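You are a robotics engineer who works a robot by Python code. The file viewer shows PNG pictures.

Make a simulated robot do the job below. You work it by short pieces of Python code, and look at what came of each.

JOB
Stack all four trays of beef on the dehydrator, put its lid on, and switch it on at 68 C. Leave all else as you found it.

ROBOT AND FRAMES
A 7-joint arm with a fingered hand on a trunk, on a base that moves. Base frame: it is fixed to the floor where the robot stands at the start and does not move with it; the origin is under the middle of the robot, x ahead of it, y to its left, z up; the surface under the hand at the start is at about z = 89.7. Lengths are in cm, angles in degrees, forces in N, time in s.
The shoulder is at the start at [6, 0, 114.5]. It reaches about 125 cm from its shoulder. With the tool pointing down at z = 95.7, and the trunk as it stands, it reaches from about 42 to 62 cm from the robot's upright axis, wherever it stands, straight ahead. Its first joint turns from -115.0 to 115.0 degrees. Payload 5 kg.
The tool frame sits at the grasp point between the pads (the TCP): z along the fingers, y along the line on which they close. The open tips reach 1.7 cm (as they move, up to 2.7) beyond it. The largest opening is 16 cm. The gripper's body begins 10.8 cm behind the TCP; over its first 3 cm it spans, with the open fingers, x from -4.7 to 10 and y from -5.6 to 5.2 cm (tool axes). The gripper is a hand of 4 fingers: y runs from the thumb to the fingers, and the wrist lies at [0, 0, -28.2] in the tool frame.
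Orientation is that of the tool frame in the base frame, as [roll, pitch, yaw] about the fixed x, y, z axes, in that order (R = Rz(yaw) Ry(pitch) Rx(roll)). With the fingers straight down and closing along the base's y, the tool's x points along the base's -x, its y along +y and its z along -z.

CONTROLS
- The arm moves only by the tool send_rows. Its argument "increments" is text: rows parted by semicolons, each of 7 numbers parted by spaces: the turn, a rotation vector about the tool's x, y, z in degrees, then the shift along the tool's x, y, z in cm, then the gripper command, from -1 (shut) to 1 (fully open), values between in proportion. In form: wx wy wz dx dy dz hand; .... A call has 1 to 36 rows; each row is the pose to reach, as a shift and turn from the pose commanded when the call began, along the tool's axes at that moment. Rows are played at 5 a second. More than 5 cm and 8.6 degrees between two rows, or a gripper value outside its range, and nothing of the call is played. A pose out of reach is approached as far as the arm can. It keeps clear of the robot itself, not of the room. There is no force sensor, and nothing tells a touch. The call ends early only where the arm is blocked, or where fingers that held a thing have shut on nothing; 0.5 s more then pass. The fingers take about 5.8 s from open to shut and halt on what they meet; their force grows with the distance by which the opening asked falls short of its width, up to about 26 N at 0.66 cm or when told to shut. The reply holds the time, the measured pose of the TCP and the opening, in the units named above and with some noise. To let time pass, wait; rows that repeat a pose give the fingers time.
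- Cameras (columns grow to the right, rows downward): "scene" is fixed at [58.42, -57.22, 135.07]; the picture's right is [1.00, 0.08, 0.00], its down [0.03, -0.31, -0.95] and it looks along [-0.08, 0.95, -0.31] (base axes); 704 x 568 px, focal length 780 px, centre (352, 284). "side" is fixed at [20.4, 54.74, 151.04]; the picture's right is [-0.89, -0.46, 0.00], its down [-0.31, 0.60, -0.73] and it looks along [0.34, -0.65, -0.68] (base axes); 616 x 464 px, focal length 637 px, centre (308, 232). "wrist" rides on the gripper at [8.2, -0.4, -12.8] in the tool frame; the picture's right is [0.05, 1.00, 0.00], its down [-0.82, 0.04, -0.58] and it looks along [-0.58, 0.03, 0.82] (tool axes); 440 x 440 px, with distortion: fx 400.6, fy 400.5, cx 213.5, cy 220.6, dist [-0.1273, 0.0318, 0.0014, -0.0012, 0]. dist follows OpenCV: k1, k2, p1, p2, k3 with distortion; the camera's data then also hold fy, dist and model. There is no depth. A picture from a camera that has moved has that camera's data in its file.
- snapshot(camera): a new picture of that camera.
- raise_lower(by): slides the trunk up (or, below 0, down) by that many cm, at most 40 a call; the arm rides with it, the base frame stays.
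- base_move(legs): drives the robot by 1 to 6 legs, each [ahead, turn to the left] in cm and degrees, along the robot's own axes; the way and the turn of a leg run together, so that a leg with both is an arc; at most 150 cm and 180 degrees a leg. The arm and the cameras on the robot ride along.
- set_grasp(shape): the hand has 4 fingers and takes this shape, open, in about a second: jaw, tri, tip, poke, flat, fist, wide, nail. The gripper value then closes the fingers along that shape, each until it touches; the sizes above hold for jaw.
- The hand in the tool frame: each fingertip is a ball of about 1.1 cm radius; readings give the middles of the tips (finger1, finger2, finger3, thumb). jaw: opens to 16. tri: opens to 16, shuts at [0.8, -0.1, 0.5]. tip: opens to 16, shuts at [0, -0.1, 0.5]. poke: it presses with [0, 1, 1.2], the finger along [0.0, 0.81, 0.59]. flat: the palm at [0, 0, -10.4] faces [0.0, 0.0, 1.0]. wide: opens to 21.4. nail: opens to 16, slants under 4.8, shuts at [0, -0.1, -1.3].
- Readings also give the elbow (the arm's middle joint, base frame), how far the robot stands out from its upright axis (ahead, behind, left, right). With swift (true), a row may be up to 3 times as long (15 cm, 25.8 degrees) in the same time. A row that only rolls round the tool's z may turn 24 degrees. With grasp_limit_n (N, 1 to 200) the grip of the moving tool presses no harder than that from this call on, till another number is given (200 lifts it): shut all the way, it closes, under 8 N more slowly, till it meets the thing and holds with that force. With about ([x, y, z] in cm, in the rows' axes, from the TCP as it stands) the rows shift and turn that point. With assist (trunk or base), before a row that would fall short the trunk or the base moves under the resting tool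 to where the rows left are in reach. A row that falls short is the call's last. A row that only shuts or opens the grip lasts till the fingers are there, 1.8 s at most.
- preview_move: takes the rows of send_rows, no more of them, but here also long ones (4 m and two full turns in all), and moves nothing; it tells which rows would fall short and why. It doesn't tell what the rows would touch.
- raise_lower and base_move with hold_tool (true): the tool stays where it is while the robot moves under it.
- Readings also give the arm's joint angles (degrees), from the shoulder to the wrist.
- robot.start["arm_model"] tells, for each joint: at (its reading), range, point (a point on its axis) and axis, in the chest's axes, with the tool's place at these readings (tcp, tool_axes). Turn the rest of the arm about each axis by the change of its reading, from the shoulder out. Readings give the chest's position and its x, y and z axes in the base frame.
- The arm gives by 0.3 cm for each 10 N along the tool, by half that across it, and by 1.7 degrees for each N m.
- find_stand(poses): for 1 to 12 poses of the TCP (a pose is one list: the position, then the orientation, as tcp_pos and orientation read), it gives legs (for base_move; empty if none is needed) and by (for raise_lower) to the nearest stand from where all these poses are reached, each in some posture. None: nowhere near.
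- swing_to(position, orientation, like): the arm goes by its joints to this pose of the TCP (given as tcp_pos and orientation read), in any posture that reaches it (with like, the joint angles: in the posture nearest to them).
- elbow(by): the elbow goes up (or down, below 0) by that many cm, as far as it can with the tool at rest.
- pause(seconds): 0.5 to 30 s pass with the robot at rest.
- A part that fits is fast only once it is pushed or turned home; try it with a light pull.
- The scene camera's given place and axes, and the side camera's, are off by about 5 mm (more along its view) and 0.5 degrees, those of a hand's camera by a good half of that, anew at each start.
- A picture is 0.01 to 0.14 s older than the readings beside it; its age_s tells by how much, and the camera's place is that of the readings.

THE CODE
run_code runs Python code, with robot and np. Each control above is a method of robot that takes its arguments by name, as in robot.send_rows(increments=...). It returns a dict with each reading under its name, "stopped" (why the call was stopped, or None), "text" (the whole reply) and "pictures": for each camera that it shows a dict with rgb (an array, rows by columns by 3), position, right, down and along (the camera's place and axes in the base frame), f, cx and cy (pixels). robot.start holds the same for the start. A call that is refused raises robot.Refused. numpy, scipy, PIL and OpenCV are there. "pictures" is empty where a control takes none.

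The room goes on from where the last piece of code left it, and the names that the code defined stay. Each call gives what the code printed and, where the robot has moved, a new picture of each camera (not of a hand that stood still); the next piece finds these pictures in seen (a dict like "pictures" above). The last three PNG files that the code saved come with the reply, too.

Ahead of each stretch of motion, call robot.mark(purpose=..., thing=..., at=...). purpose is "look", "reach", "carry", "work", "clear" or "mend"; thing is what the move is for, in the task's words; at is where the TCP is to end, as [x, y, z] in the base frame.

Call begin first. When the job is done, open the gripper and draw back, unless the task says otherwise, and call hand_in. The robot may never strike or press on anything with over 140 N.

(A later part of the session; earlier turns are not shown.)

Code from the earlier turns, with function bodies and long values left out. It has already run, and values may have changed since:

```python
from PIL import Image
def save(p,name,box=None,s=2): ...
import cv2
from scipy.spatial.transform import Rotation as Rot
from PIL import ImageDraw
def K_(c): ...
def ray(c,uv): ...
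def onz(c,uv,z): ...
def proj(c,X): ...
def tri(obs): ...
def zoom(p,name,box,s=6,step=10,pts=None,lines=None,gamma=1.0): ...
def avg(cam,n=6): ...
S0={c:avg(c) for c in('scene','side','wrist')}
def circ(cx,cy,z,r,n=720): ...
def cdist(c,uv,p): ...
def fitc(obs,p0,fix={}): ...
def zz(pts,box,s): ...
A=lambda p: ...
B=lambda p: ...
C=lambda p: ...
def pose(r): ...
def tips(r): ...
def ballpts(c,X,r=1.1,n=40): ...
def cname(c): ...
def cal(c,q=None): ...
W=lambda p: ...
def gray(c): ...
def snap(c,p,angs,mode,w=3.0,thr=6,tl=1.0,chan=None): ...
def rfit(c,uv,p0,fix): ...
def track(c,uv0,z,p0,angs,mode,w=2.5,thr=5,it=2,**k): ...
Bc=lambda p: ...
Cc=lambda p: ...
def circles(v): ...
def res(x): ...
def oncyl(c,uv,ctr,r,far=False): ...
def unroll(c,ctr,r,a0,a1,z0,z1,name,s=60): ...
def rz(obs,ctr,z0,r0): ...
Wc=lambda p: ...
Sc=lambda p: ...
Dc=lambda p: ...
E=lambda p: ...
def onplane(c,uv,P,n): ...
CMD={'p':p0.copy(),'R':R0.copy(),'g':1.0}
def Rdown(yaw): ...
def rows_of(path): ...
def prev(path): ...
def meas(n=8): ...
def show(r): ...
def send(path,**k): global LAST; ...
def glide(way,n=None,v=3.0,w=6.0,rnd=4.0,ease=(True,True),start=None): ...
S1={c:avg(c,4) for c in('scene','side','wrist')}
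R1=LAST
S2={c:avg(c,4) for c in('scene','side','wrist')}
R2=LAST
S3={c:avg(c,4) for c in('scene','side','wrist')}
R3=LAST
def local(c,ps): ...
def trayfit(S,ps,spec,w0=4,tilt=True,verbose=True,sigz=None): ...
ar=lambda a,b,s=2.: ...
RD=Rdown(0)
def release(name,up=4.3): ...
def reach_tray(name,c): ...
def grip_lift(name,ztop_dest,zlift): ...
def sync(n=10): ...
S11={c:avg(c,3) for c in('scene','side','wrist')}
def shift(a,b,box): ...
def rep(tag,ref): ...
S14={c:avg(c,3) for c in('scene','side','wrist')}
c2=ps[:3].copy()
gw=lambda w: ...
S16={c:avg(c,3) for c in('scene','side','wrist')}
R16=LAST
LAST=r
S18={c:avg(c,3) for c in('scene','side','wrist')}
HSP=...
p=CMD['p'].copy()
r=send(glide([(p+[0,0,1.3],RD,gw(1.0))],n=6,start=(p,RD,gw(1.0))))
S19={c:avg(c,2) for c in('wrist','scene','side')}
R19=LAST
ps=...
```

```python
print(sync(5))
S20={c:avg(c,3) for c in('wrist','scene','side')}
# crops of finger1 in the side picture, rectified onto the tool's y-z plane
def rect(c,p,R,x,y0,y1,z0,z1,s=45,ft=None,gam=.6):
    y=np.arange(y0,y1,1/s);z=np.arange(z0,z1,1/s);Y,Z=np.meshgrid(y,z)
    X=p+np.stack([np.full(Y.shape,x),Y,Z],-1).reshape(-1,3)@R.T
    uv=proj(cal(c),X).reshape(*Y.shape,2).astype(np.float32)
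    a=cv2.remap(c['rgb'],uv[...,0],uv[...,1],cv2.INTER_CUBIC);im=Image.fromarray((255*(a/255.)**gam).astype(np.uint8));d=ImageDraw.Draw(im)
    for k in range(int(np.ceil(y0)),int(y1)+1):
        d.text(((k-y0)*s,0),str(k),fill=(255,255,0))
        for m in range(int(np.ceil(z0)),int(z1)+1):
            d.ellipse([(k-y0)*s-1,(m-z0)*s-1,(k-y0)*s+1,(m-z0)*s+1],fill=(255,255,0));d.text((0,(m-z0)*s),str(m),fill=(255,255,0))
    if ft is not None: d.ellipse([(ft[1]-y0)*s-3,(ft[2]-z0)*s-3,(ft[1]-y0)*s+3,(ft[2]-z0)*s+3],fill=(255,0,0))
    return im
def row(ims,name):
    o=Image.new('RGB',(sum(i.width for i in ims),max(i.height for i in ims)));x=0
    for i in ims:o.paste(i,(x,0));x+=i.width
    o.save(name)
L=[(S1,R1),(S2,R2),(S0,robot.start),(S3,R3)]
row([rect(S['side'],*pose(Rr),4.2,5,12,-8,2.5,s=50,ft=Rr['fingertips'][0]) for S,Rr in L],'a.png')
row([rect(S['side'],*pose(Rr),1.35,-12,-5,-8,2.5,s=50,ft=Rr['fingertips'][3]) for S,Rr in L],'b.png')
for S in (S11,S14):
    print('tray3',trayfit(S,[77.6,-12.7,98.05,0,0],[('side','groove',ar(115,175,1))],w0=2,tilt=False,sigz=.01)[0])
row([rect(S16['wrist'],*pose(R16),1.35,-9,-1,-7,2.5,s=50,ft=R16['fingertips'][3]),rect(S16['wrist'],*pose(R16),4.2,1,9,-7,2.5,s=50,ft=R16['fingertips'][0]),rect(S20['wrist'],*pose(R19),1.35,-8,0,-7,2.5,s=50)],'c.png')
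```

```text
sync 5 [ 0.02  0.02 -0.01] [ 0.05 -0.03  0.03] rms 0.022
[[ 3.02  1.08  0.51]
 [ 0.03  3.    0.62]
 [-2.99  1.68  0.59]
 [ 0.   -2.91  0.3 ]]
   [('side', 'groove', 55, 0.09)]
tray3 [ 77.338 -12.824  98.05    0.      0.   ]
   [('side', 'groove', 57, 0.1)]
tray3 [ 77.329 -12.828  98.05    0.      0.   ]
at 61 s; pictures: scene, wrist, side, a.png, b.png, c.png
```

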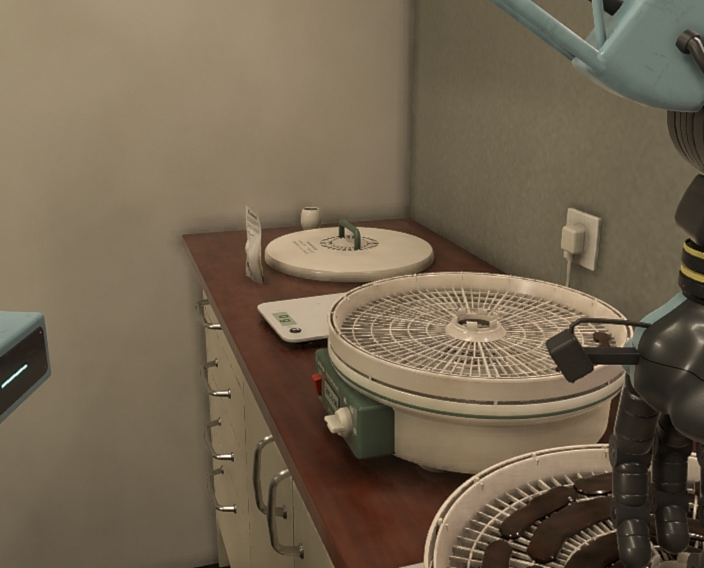

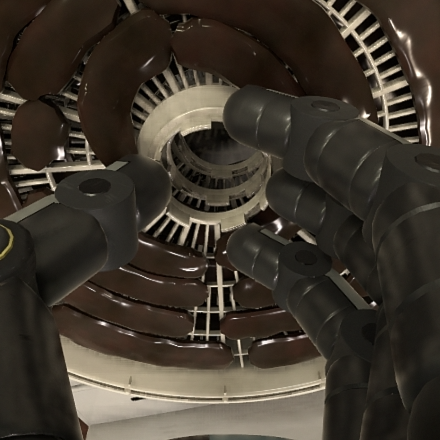

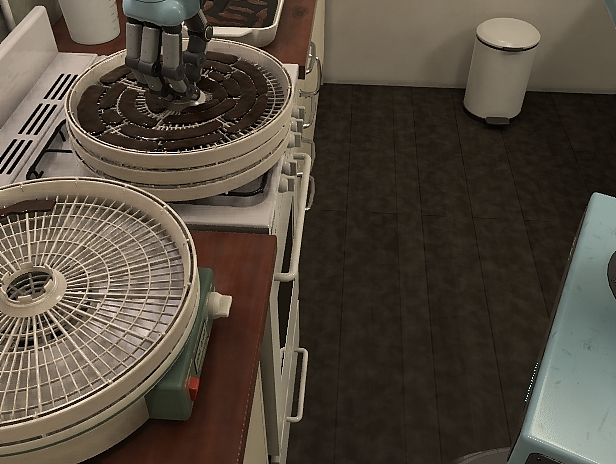

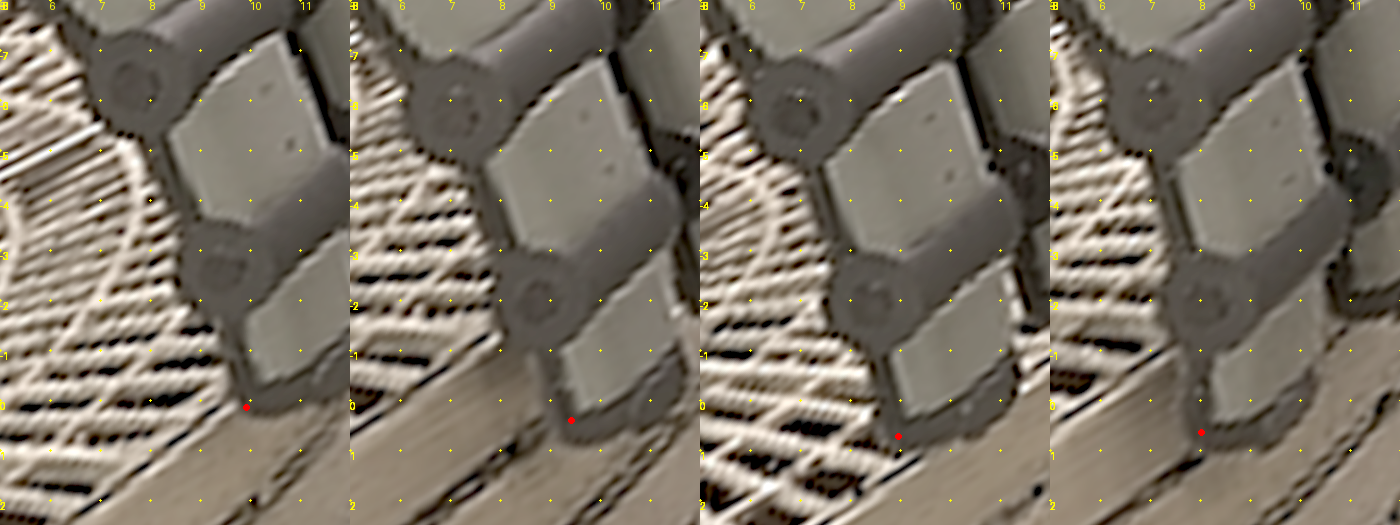

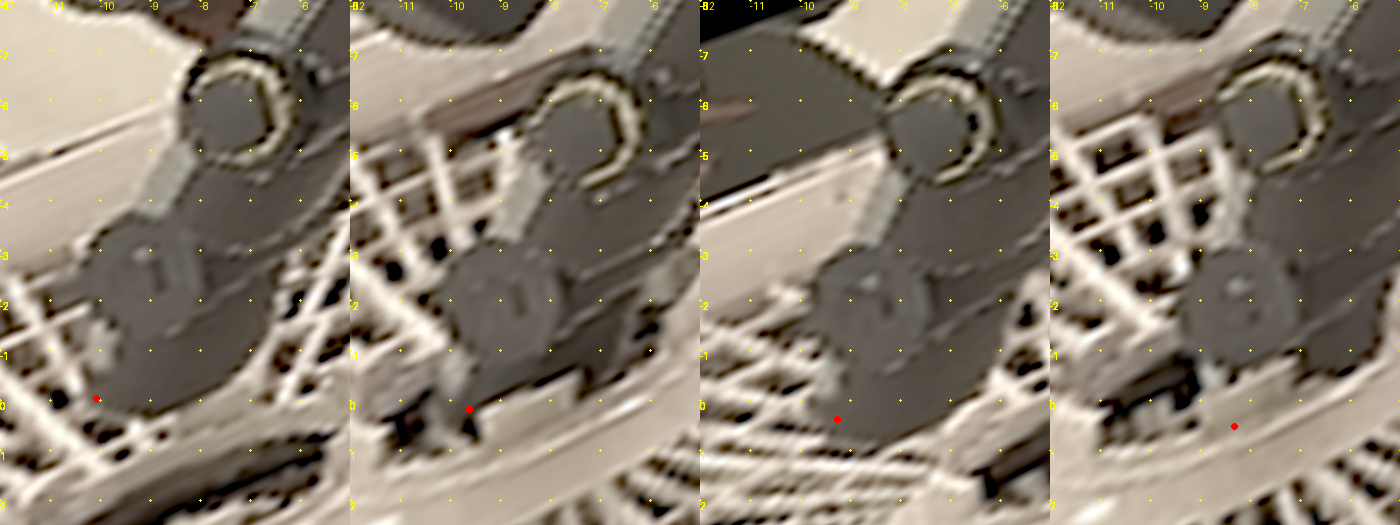

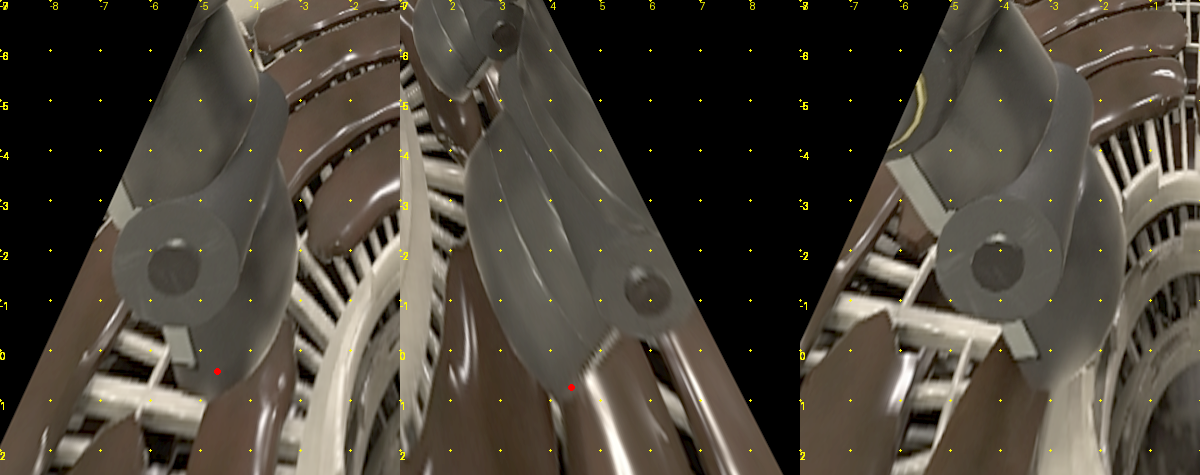

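```python
robot.mark(purpose='mend',thing='second tray of beef',at=[77.0,-3.3,99.4])
p=CMD['p'].copy()
CMD['g']=gw(6)
r=send(glide([(p+[0,0,2.2],RD,gw(6))],n=4))
r=robot.set_grasp(shape='jaw');LAST=r;CMD['g']=1.0
R1d=Rot.from_euler('x',1.0,degrees=True).as_matrix()@RD
g=np.array([76.95,-3.30,100.79-1.4])
r=send(glide([([g[0],g[1],104.2],R1d,1),([g[0],g[1],101.6],R1d,1)],v=2.5,rnd=1.5));print(tips(r))
S21={c:avg(c,3) for c in('wrist','scene','side')}
ps,ob=trayfit(S21,[76.97,-13.08,100.79,0,0],[('wrist','groove',ar(0,80,1.5)),('wrist','hub',ar(40,150,3))],w0=3,tilt=False);print(ps,ps[:3]-r['tcp_pos'])
```

```text
t 61.8 stopped None tcp [76.82, -13.1, 104.56] ori [-179.9, 0.0, -180.0] w 5.92
  cmd [ 76.87 -12.97 104.43] err [-0.05 -0.13  0.13] tips [[2.97, 4.03, 0.56], [0.06, 4.03, 0.6], [-3.02, 4.0, 0.69], [0.03, -4.2, 0.39]]
  q [20.8, 33.9, 15.0, 89.6, -9.9, 57.7, -93.0] elbow [35.65, -9.95, 153.53] base [-0.18, -0.15, 0.1] chest z 114.49
t 64.8 stopped None tcp [76.84, -3.48, 101.57] ori [179.1, -0.1, 180.0] w 15.94
  cmd [ 76.95  -3.3  101.6 ] err [-0.11 -0.18 -0.03] tips [[2.95, 8.97, 0.74], [0.06, 9.08, 0.65], [-3.0, 9.03, 0.56], [0.09, -9.15, 0.4]]
  q [14.3, 34.7, 15.9, 92.6, -10.0, 54.3, -85.2] elbow [36.95, -6.36, 153.05] base [-0.18, -0.15, 0.1] chest z 114.49
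[[ 73.88895902   5.50051681 100.97613556]
 [ 76.77911469   5.60908958 101.06280812]
 [ 79.83926572   5.55768209 101.14667081]
 [ 76.74905125 -12.62258826 101.0264853 ]]
   [('wrist', 'groove', 52, 0.1), ('wrist', 'hub', 26, 0.53)]
[ 76.92  -13.053 100.867   0.     -0.   ] [ 0.08  -9.573 -0.703]
at 65 s; pictures: scene, wrist, side
```

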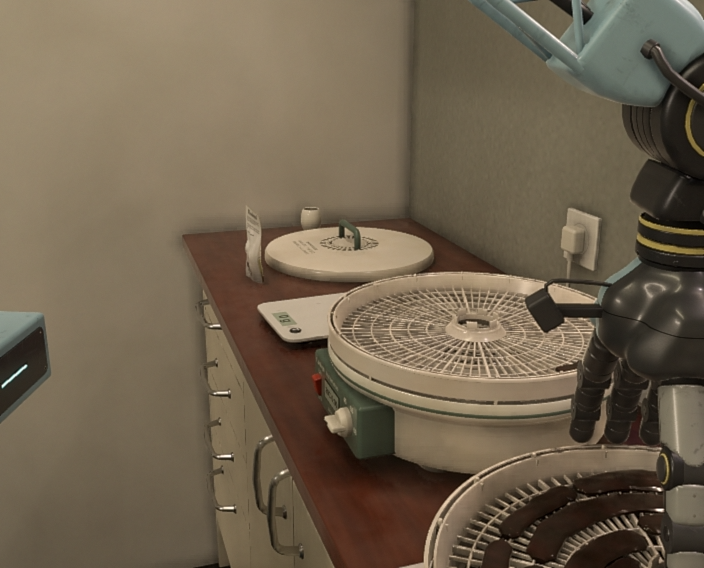

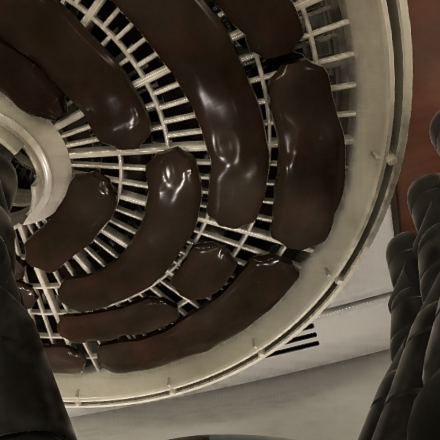

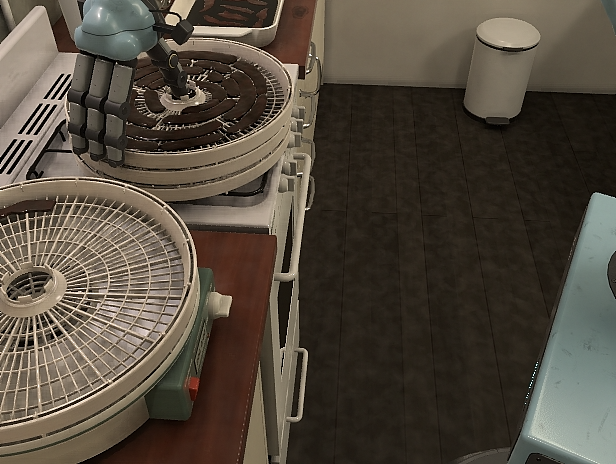

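```python
g=np.array([77.0,-3.25,99.4])
r=send(glide([(g,R1d,1)],n=5));print(tips(r))
F0={c:avg(c,3) for c in('wrist','side')}
r=send([(g,R1d,-1)],grasp_limit_n=4)
r=robot.pause(seconds=0.7);LAST=r;show(r)
F1=rep('4N',F0)
r=send([(g,R1d,-1)]*3,grasp_limit_n=200)
F2=rep('full',F1)
r=robot.pause(seconds=1.5);LAST=r;show(r)
F3=rep('full+1.5',F1);print(tips(r))
def strip(L,box,s,name,gam=.45):
    row([Image.fromarray((255*(x['wrist']['rgb'][box[1]:box[3],box[0]:box[2]]/255.)**gam).astype(np.uint8)).resize((int((box[2]-box[0])*s),int((box[3]-box[1])*s)),Image.BICUBIC) for x in L],name)
strip([F0,F1,F2,F3],(0,120,90,440),3.5,'a.png');strip([F0,F1,F2,F3],(350,100,440,440),3.5,'b.png')
```

```text
t 66.0 stopped None tcp [77.06, -3.38, 99.35] ori [179.2, 0.0, 180.0] w 15.94
  cmd [77.   -3.25 99.4 ] err [ 0.06 -0.13 -0.05] tips [[2.95, 8.97, 0.74], [0.06, 9.08, 0.65], [-3.0, 9.03, 0.56], [0.03, -9.37, 0.45]]
  q [14.0, 36.1, 15.6, 93.2, -10.5, 52.2, -84.8] elbow [37.82, -7.0, 152.47] base [-0.18, -0.15, 0.1] chest z 114.49
[[ 74.11         5.59945765  98.73531289]
 [ 77.           5.70819034  98.82683996]
 [ 80.06         5.65693861  98.91613308]
 [ 77.03       -12.74280367  98.76921823]]
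t 67.5 stopped None tcp [77.05, -3.38, 99.4] ori [179.2, 0.0, 180.0] w 14.98
  cmd [77.   -3.25 99.4 ] err [ 0.05 -0.13  0.  ] tips [[3.07, 8.06, 0.6], [-0.01, 8.33, 0.61], [-2.95, 8.04, 0.59], [-0.04, -9.21, 0.4]]
  q [14.1, 36.0, 15.6, 93.2, -10.5, 52.2, -84.9] elbow [38.01, -6.87, 152.21] base [-0.18, -0.15, 0.1] chest z 114.49
t 68.2 stopped None tcp [77.05, -3.36, 99.38] ori [179.1, 0.0, -179.9] w 14.9
  cmd [77.   -3.25 99.4 ] err [ 0.05 -0.11 -0.02] tips [[3.07, 8.06, 0.6], [-0.01, 8.33, 0.61], [-2.95, 8.04, 0.59], [0.0, -9.15, 0.4]]
  q [14.2, 36.1, 15.7, 93.2, -10.4, 52.2, -85.0] elbow [38.08, -6.68, 152.26] base [-0.18, -0.15, 0.1] chest z 114.49
4N {'thumb': [-0.75, -0.29], 'thumb2': [0.45, -0.28], 'f3mid': [6.93, 5.49], 'tray': [-0.37, -0.21]} side j2 [-1.5 -0.3] j3 [-0.08  0.51]
t 69.0 stopped None tcp [77.07, -3.35, 99.45] ori [179.1, 0.0, -179.9] w 14.76
  cmd [77.   -3.25 99.4 ] err [ 0.07 -0.1   0.05] tips [[3.01, 7.78, 0.56], [0.0, 8.21, 0.65], [-3.05, 7.78, 0.55], [0.02, -8.89, 0.49]]
  q [14.1, 36.0, 15.7, 93.2, -10.5, 52.2, -85.0] elbow [37.97, -6.85, 152.57] base [-0.18, -0.15, 0.1] chest z 114.49
full {'thumb': [-0.11, -0.6], 'thumb2': [1.81, -0.77], 'f3mid': [-1.04, 0.44], 'tray': [0.07, -0.54]} side j2 [-0.01 -0.08] j3 [ 0.24 -0.15]
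t 70.5 stopped None tcp [77.07, -3.35, 99.45] ori [179.1, 0.0, -179.9] w 14.76
  cmd [77.   -3.25 99.4 ] err [ 0.07 -0.1   0.05] tips [[3.01, 7.78, 0.56], [0.0, 8.21, 0.65], [-3.05, 7.78, 0.55], [0.02, -8.89, 0.49]]
  q [14.1, 36.0, 15.7, 93.2, -10.5, 52.2, -85.0] elbow [37.97, -6.85, 152.57] base [-0.18, -0.15, 0.1] chest z 114.49
full+1.5 {'thumb': [-0.08, -0.66], 'thumb2': [1.86, -0.7], 'f3mid': [-1.04, 0.43], 'tray': [0.12, -0.55]} side j2 [ 0.02 -0.1 ] j3 [ 0.26 -0.09]
[[ 74.04641225   4.432571    99.01227201]
 [ 77.0556548    4.86918439  98.92903726]
 [ 80.1064033    4.44299062  99.02227078]
 [ 77.06550065 -12.23122806  98.8204224 ]]
at 71 s; pictures: scene, wrist, side, a.png, b.png
```

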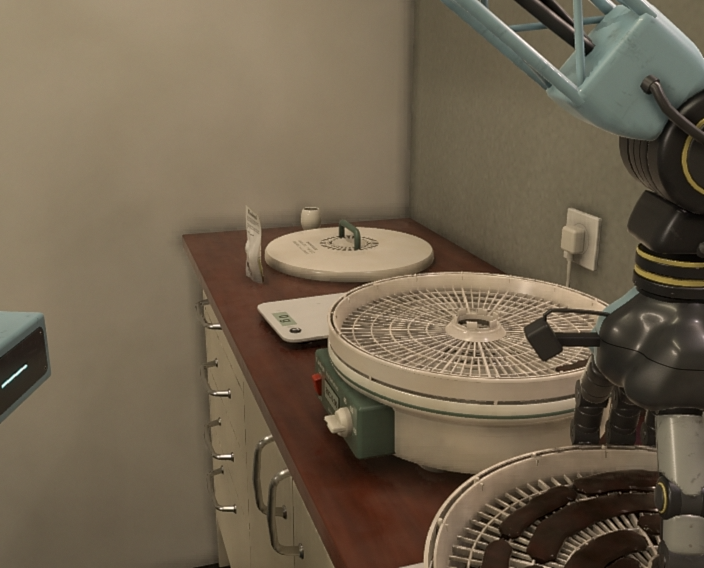

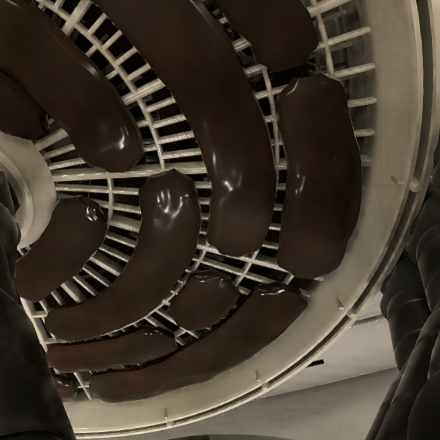

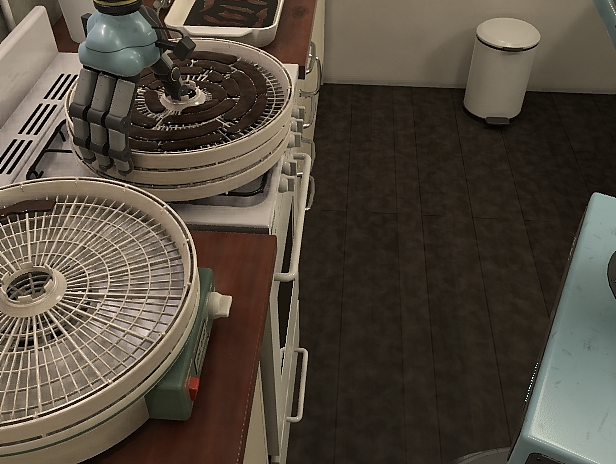

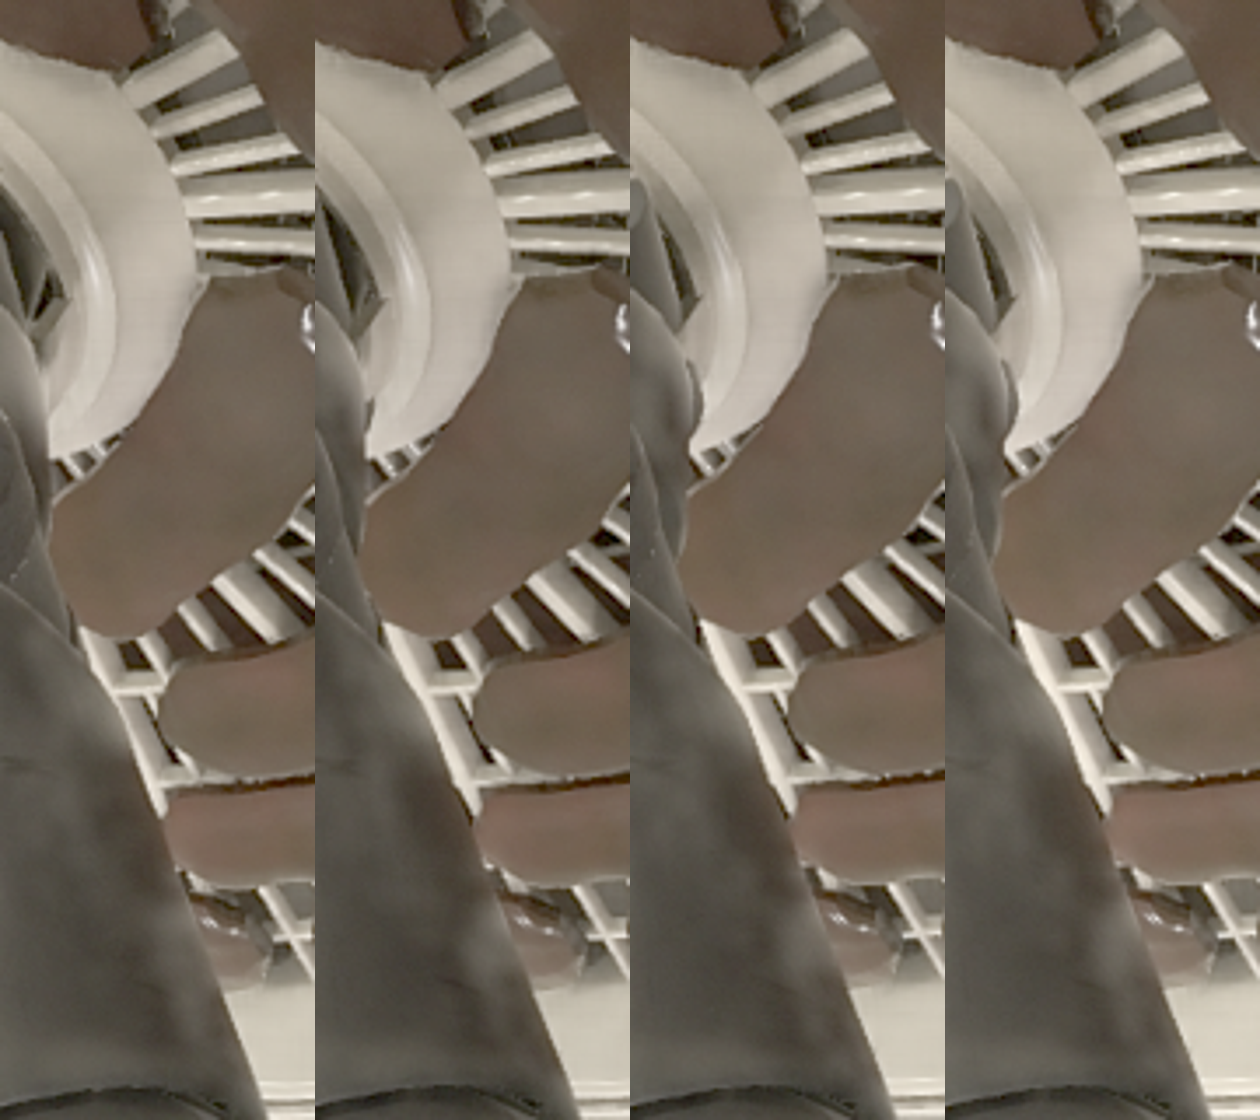

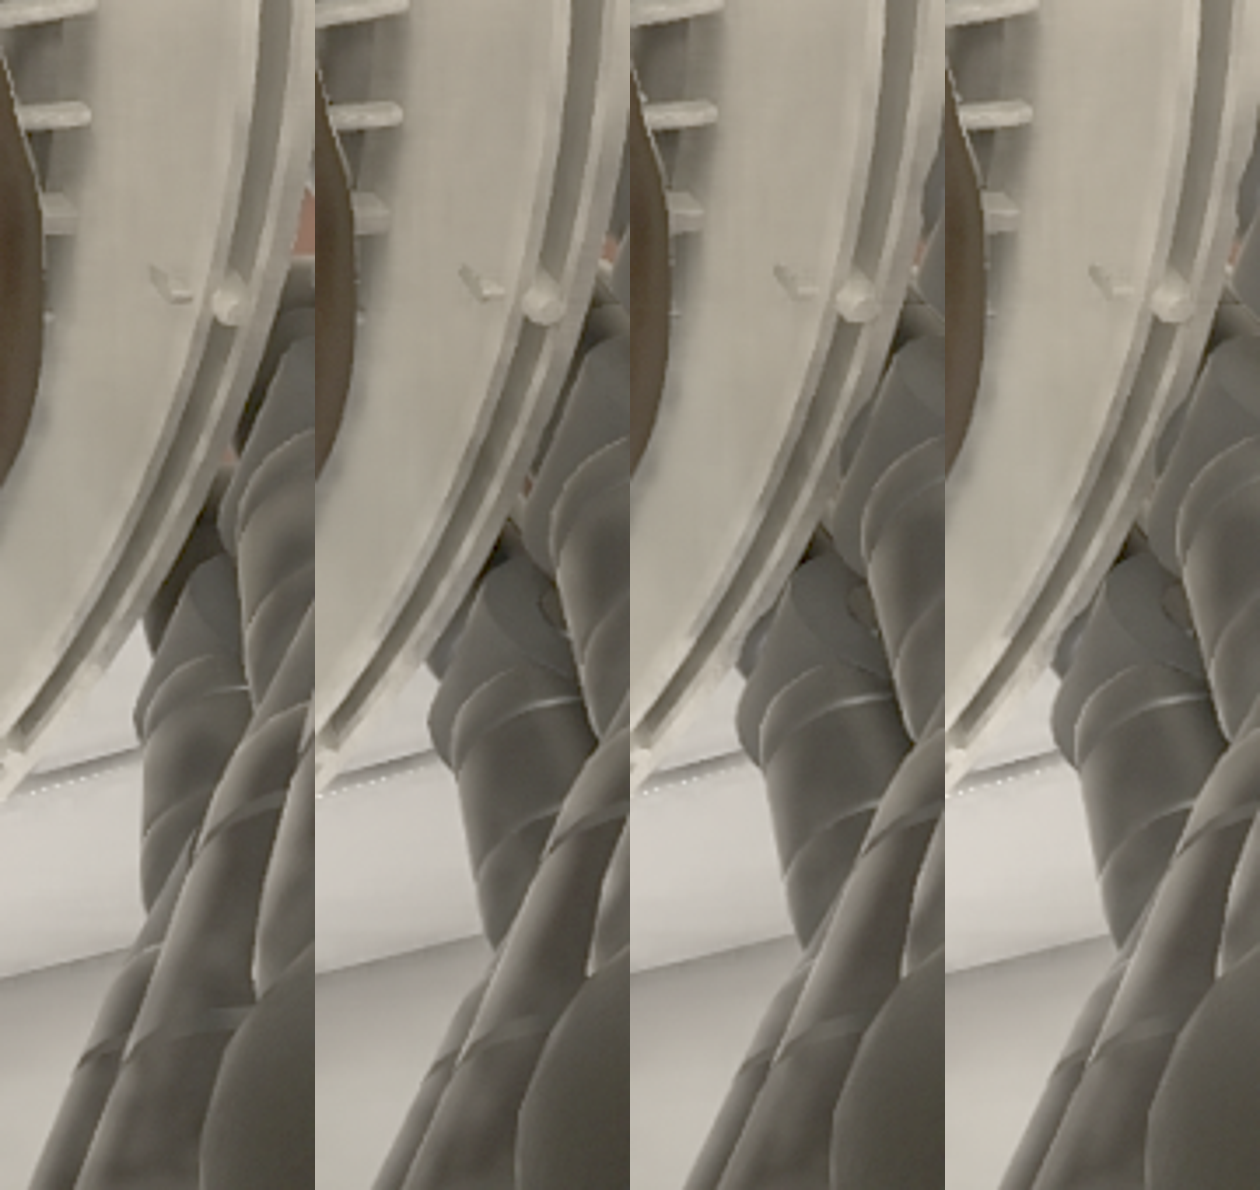

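```python
def Rt(a): return Rot.from_euler('x',a,degrees=True).as_matrix()@RD
def by_finger(c,tilt,rho,d,f=(0,10.6,-0.3)):
    return np.array([c[0],c[1]+rho,c[2]-d])-Rt(tilt)@np.array(f)
robot.mark(purpose='mend',thing='second tray of beef',at=[77.0,-5.0,98.9])
p=CMD['p'].copy();CMD['g']=1
r=send([(p,R1d,1)]+glide([(p+[0,0,3.2],R1d,1),(p+[0,-0.5,4.6],Rt(-3),1)],n=6,rnd=1))
r=robot.set_grasp(shape='wide');LAST=r
S22={c:avg(c,3) for c in('wrist','scene','side')}
ps,ob=trayfit(S22,[76.97,-13.08,100.79,0,0],[('wrist','groove',ar(0,90,1.5)),('side','groove',np.r_[ar(130,290)]),('scene','groove',ar(100,200))],w0=3,tilt=False);print(ps);c2=ps[:3].copy()
GW=0.783;CMD['g']=GW
pa=by_finger(c2,-7,18.5,1.0);print(pa)
r=send(glide([(pa+[0,.5,1.3],Rt(-7),GW),(pa,Rt(-7),GW)],n=7,rnd=1));print(tips(r)-c2)
```

```text
t 73.2 stopped None tcp [77.08, -3.79, 103.95] ori [-176.9, 0.1, -180.0] w 16.01
  cmd [ 77.    -3.75 104.  ] err [ 0.08 -0.04 -0.05] tips [[3.02, 9.12, 0.65], [-0.04, 9.03, 0.66], [-3.04, 8.98, 0.64], [0.03, -9.31, 0.4]]
  q [11.9, 33.1, 14.4, 91.6, -13.0, 56.8, -82.6] elbow [36.23, -5.43, 153.84] base [-0.18, -0.15, 0.1] chest z 114.49
   [('wrist', 'groove', 60, 0.19), ('side', 'groove', 63, 0.18), ('scene', 'groove', 39, 0.25)]
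[ 76.935 -12.973 100.771   0.      0.   ]
[ 76.935       -5.03055001 100.76505119]
t 76.0 stopped None tcp [76.87, -5.02, 100.66] ori [-173.3, 0.1, -179.9] w 19.19
  cmd [ 76.94  -5.03 100.77] err [-0.06  0.01 -0.11] tips [[2.97, 10.61, -0.43], [-0.03, 10.58, -0.47], [-3.03, 10.65, -0.39], [0.05, -10.87, -0.63]]
  q [9.9, 34.8, 12.0, 93.2, -17.0, 53.7, -79.7] elbow [37.67, -4.49, 152.95] base [-0.18, -0.15, 0.1] chest z 114.49
[[-3.05205485 18.53551174 -0.92699553]
 [-0.05209558 18.51561933 -0.87853266]
 [ 2.94794316 18.58104377 -0.96091715]
 [-0.09959147 -2.7693391   1.78281827]]
at 76 s; pictures: scene, wrist, side
```

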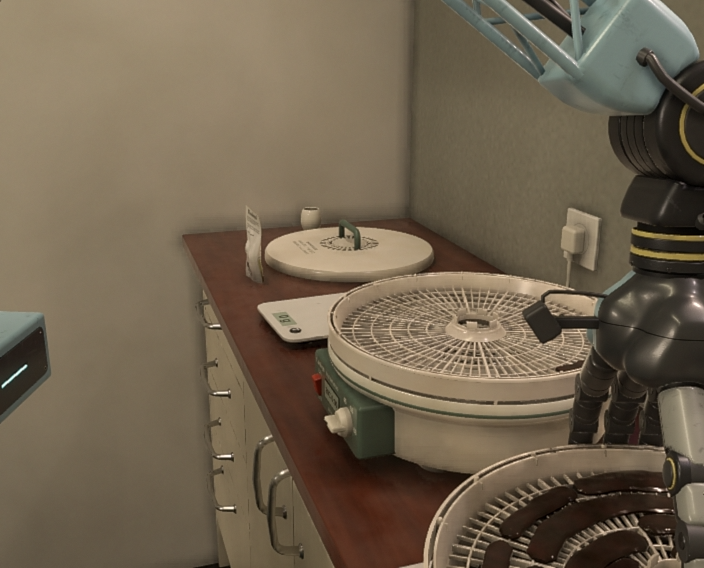

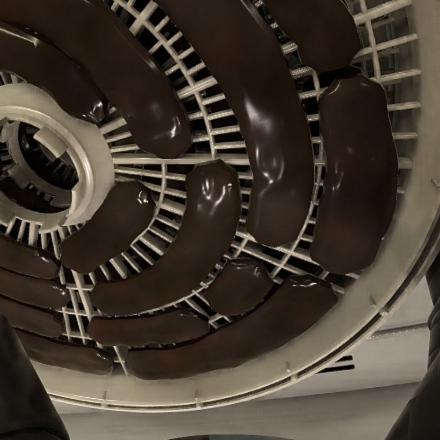

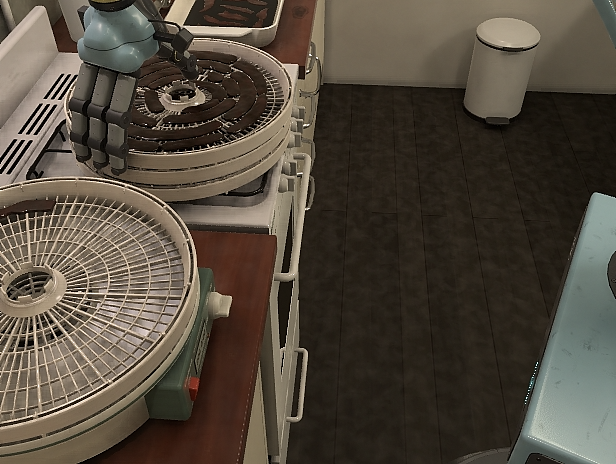

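```python
G0={c:avg(c,3) for c in('wrist','side')}
r=send([(pa,Rt(-7),gw(14.2))],grasp_limit_n=3);print(tips(r)-c2)
G1=rep('soft',G0)
```

```text
t 79.2 stopped None tcp [76.89, -5.0, 100.7] ori [-173.4, 0.1, -179.8] w 17.47
  cmd [ 76.94  -5.03 100.77] err [-0.05  0.03 -0.07] tips [[3.08, 9.75, 0.32], [-0.06, 10.14, -0.15], [-3.08, 9.69, 0.36], [-0.02, -9.23, 0.42]]
  q [9.9, 34.8, 12.1, 93.2, -16.9, 53.8, -79.8] elbow [37.67, -4.49, 152.95] base [-0.18, -0.15, 0.1] chest z 114.49
[[-3.15614579 17.61080337 -1.51488992]
 [-0.01844723 18.06319458 -1.08735052]
 [ 3.00408871 17.56810649 -1.53697733]
 [ 0.00605017 -1.24398218  0.57268726]]
soft {'thumb': [12.95, 2.67], 'thumb2': [-3.29, 0.64], 'f3mid': [-20.89, 1.85], 'tray': [-4.29, 0.91]} side j2 [ 1.76 -0.11] j3 [ 2.79 -1.17]
at 79 s; pictures: scene, wrist, side
```

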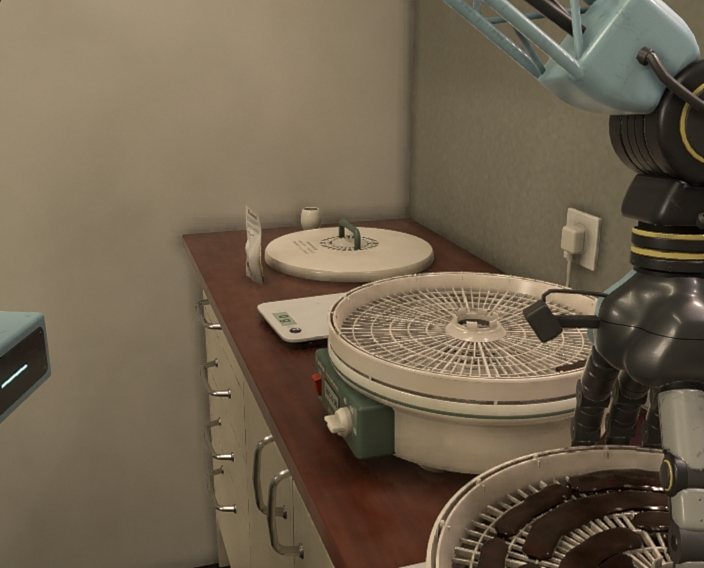

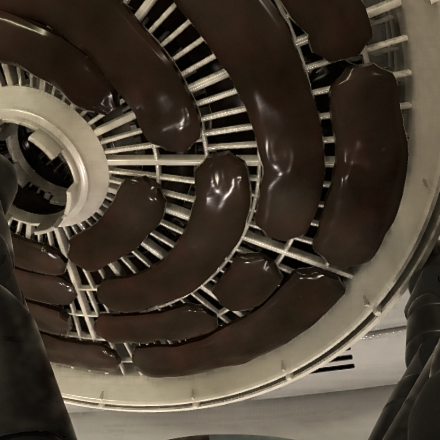

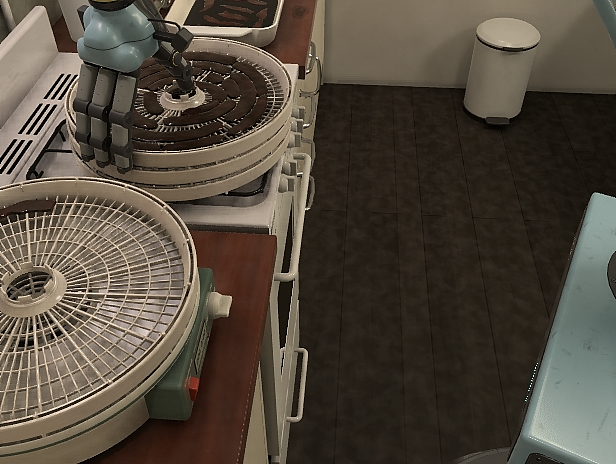

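```python
f2=(0,10.14,-0.15)
way=[(by_finger(c2,a,18.06+0.26*(a+7)/12,1.09-0.25*(a+7)/12,f2),Rt(a),gw(14.2)) for a in(-3,1,5)]
r=send(glide(way,n=8,rnd=.5));print(tips(r)-c2)
pb=CMD['p'].copy()
r=send([(pb,Rt(5),-1)]*2,grasp_limit_n=200);print(tips(r)-c2)
S23={c:avg(c,3) for c in('wrist','scene','side')};R23=LAST
PSP=[('side','groove',np.r_[ar(130,290),ar(10,60)]),('scene','groove',ar(95,200)),('wrist','groove',ar(0,55,1.5)),('wrist','hub',ar(40,130,3))]
ps,ob=trayfit(S23,[*(c2+[0,-.25,0]),0,0],PSP,w0=5);print(ps,ps[:3]-r['tcp_pos']);print(tips(r)-ps[:3])
row([rect(S23['side'],*pose(R23),4.2,5,13,-8,2.5,s=60,ft=R23['fingertips'][0]),rect(S23['side'],*pose(R23),1.35,-12,-4,-8,2.5,s=60,ft=R23['fingertips'][3])],'a.png')
```

```text
t 81.0 stopped None tcp [77.01, -4.73, 99.56] ori [177.5, 0.3, 179.8] w 17.34
  cmd [76.94 -4.74 98.9 ] err [0.08 0.01 0.66] tips [[2.99, 9.63, 0.31], [-0.06, 10.14, -0.15], [-3.08, 9.69, 0.36], [-0.02, -9.48, 0.27]]
  q [16.7, 36.2, 16.8, 93.0, -9.4, 52.2, -87.0] elbow [37.67, -8.09, 152.63] base [-0.18, -0.15, 0.1] chest z 114.51
[[-2.8818884  17.88773661 -1.11630729]
 [ 0.16723699 18.36654577 -0.61853614]
 [ 3.18845611 17.92867127 -1.13185959]
 [ 0.06555831 -1.21622458 -1.89414073]]
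t 86.4 stopped None tcp [77.02, -4.83, 99.71] ori [177.7, 0.1, 179.7] w 17.25
  cmd [76.94 -4.74 98.9 ] err [ 0.08 -0.09  0.81] tips [[2.99, 9.63, 0.31], [0.01, 10.02, 0.04], [-3.03, 9.65, 0.25], [-0.02, -9.48, 0.27]]
  q [16.6, 36.2, 16.8, 93.0, -9.5, 52.3, -86.9] elbow [37.67, -8.09, 152.63] base [-0.18, -0.15, 0.1] chest z 114.5
[[-2.85464151 17.79320702 -0.98949975]
 [ 0.12679858 18.15645152 -0.69886522]
 [ 3.1652528  17.77926286 -0.91823867]
 [ 0.05659433 -1.31850825 -1.71119598]]
   [('side', 'groove', 83, 0.1), ('scene', 'groove', 42, 0.26), ('wrist', 'groove', 29, 0.11), ('wrist', 'hub', 24, 0.32)]
[ 77.149 -13.351 100.8     0.181  -0.111] [ 0.129 -8.521  1.09 ]
[[-3.06864151 18.17120702 -1.01849975]
 [-0.08720142 18.53445152 -0.72786522]
 [ 2.9512528  18.15726286 -0.94723867]
 [-0.15740567 -0.94050825 -1.74019598]]
at 87 s; pictures: scene, wrist, side, a.png
```

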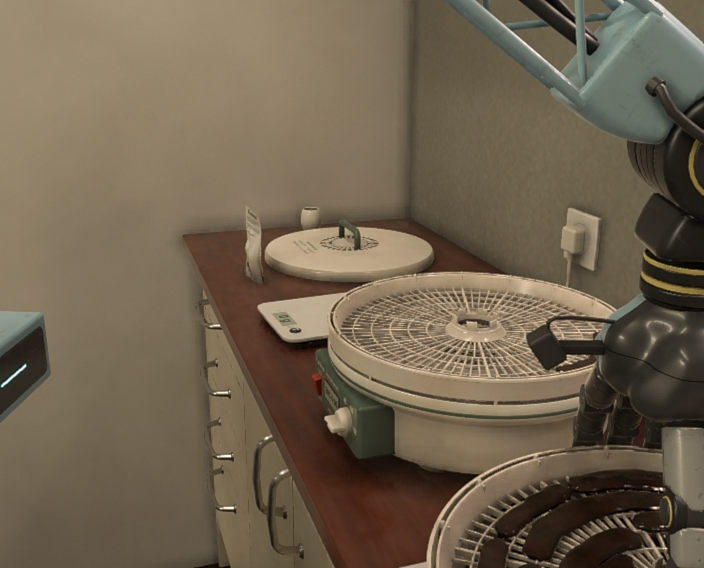

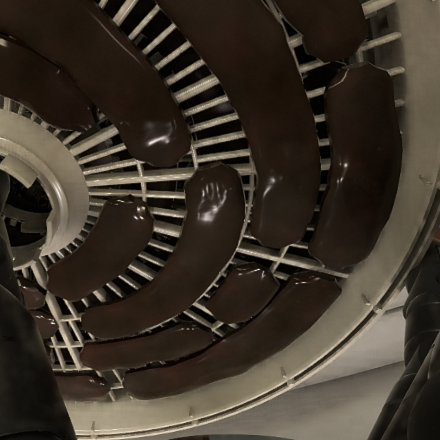

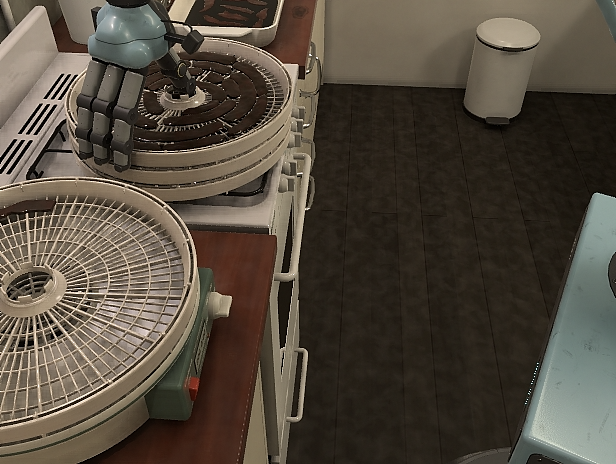

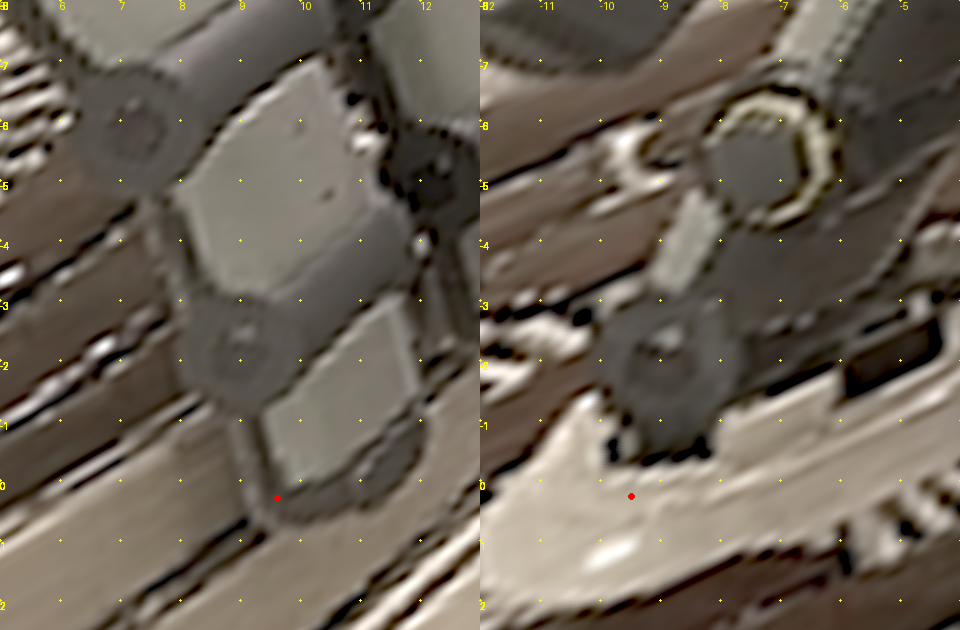

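```python
c2=ps[:3].copy()
f2=(0,10.05,-0.05)
pc=by_finger(c2,1.0,18.42,0.8,f2);print(pc)
r=send(glide([(pc,Rt(1.0),-1)],n=5,start=(CMD['p'],CMD['R'],-1))+[(pc,Rt(1),-1)]*4,grasp_limit_n=5);print(tips(r)-c2)
S24={c:avg(c,2) for c in('wrist','scene','side')};R24=LAST
ps,ob=trayfit(S24,[*c2,0,0],PSP,w0=5);print(ps,ps[:3]-r['tcp_pos'])
```

```text
[77.149      -4.97859672 99.77461093]
t 91.3 stopped None tcp [77.09, -4.96, 99.72] ori [178.9, 0.0, 179.9] w 17.14
  cmd [77.15 -4.98 99.77] err [-0.06  0.02 -0.05] tips [[3.02, 9.72, 0.32], [0.01, 10.02, 0.04], [-2.96, 9.68, 0.31], [0.05, -8.97, 0.48]]
  q [15.9, 36.2, 16.2, 92.7, -10.4, 52.7, -86.2] elbow [37.8, -7.78, 152.36] base [-0.18, -0.15, 0.1] chest z 114.47
[[-3.06202321 18.12060798 -1.21334189]
 [-0.05151368 18.40992353 -0.92763426]
 [ 2.91789754 18.06998638 -1.20411163]
 [-0.12463655 -0.56803125 -1.7321126 ]]
   [('side', 'groove', 84, 0.14), ('scene', 'groove', 42, 0.24), ('wrist', 'groove', 35, 0.05), ('wrist', 'hub', 24, 0.13)]
[ 77.234 -13.354 100.781   0.058   0.031] [ 0.144 -8.394  1.061]
at 92 s; pictures: scene, wrist, side
```

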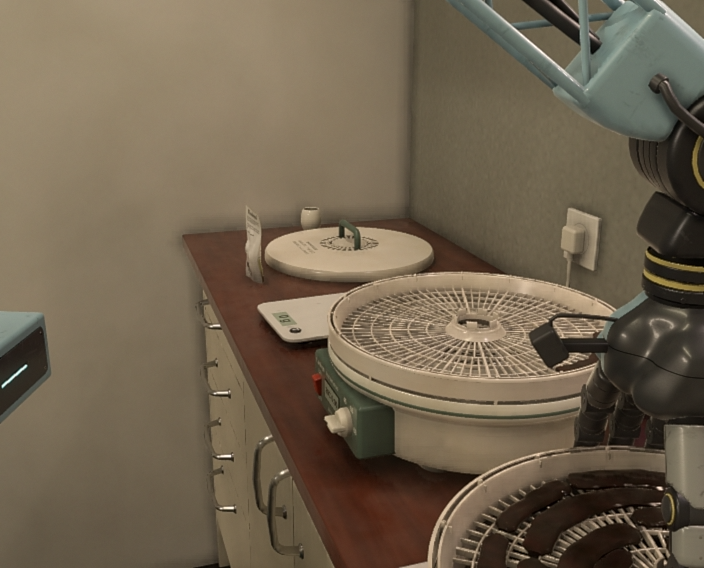

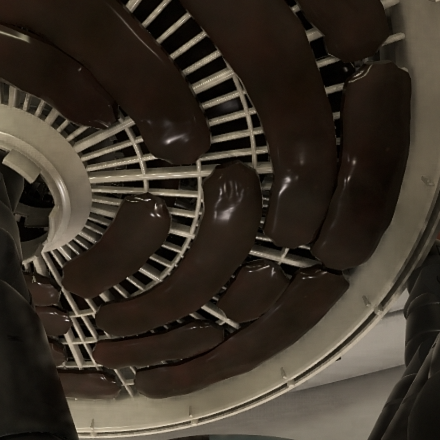

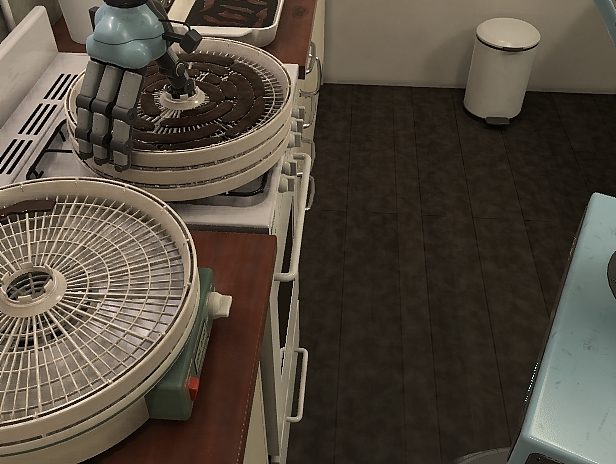

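```python
r=send([(pc,Rt(1),-1)]*3,grasp_limit_n=200);print(tips(r)-c2)
S25={c:avg(c,2) for c in('wrist','scene','side')};R25=LAST
ps,ob=trayfit(S25,[*c2,0,0],PSP,w0=5);print(ps,ps[:3]-r['tcp_pos'])
zoom(S25['wrist'],'a.png',(0,90,160,330),5,gamma=.5)
```

```text
t 95.0 stopped None tcp [77.15, -4.83, 99.82] ori [177.9, 0.0, -179.8] w 15.23
  cmd [77.15 -4.98 99.77] err [0.   0.15 0.05] tips [[3.09, 8.91, 0.63], [0.01, 9.18, 0.51], [-3.05, 8.96, 0.58], [-0.04, -7.43, 0.75]]
  q [16.5, 36.3, 16.7, 92.6, -9.7, 52.8, -87.0] elbow [37.98, -8.17, 152.07] base [-0.18, -0.15, 0.1] chest z 114.47
[[-3.12014257 17.43726103 -1.28308144]
 [-0.04108783 17.71343204 -1.15326823]
 [ 3.019652   17.50682757 -1.23128284]
 [ 0.06682195  1.12365751 -2.00175905]]
   [('side', 'groove', 77, 0.82), ('scene', 'groove', 41, 0.19), ('wrist', 'groove', 29, 0.21), ('wrist', 'hub', 25, 0.15)]
[ 77.301 -13.85  101.005  -0.55   -0.039] [ 0.151 -9.02   1.185]
at 95 s; pictures: scene, wrist, side, a.png
```

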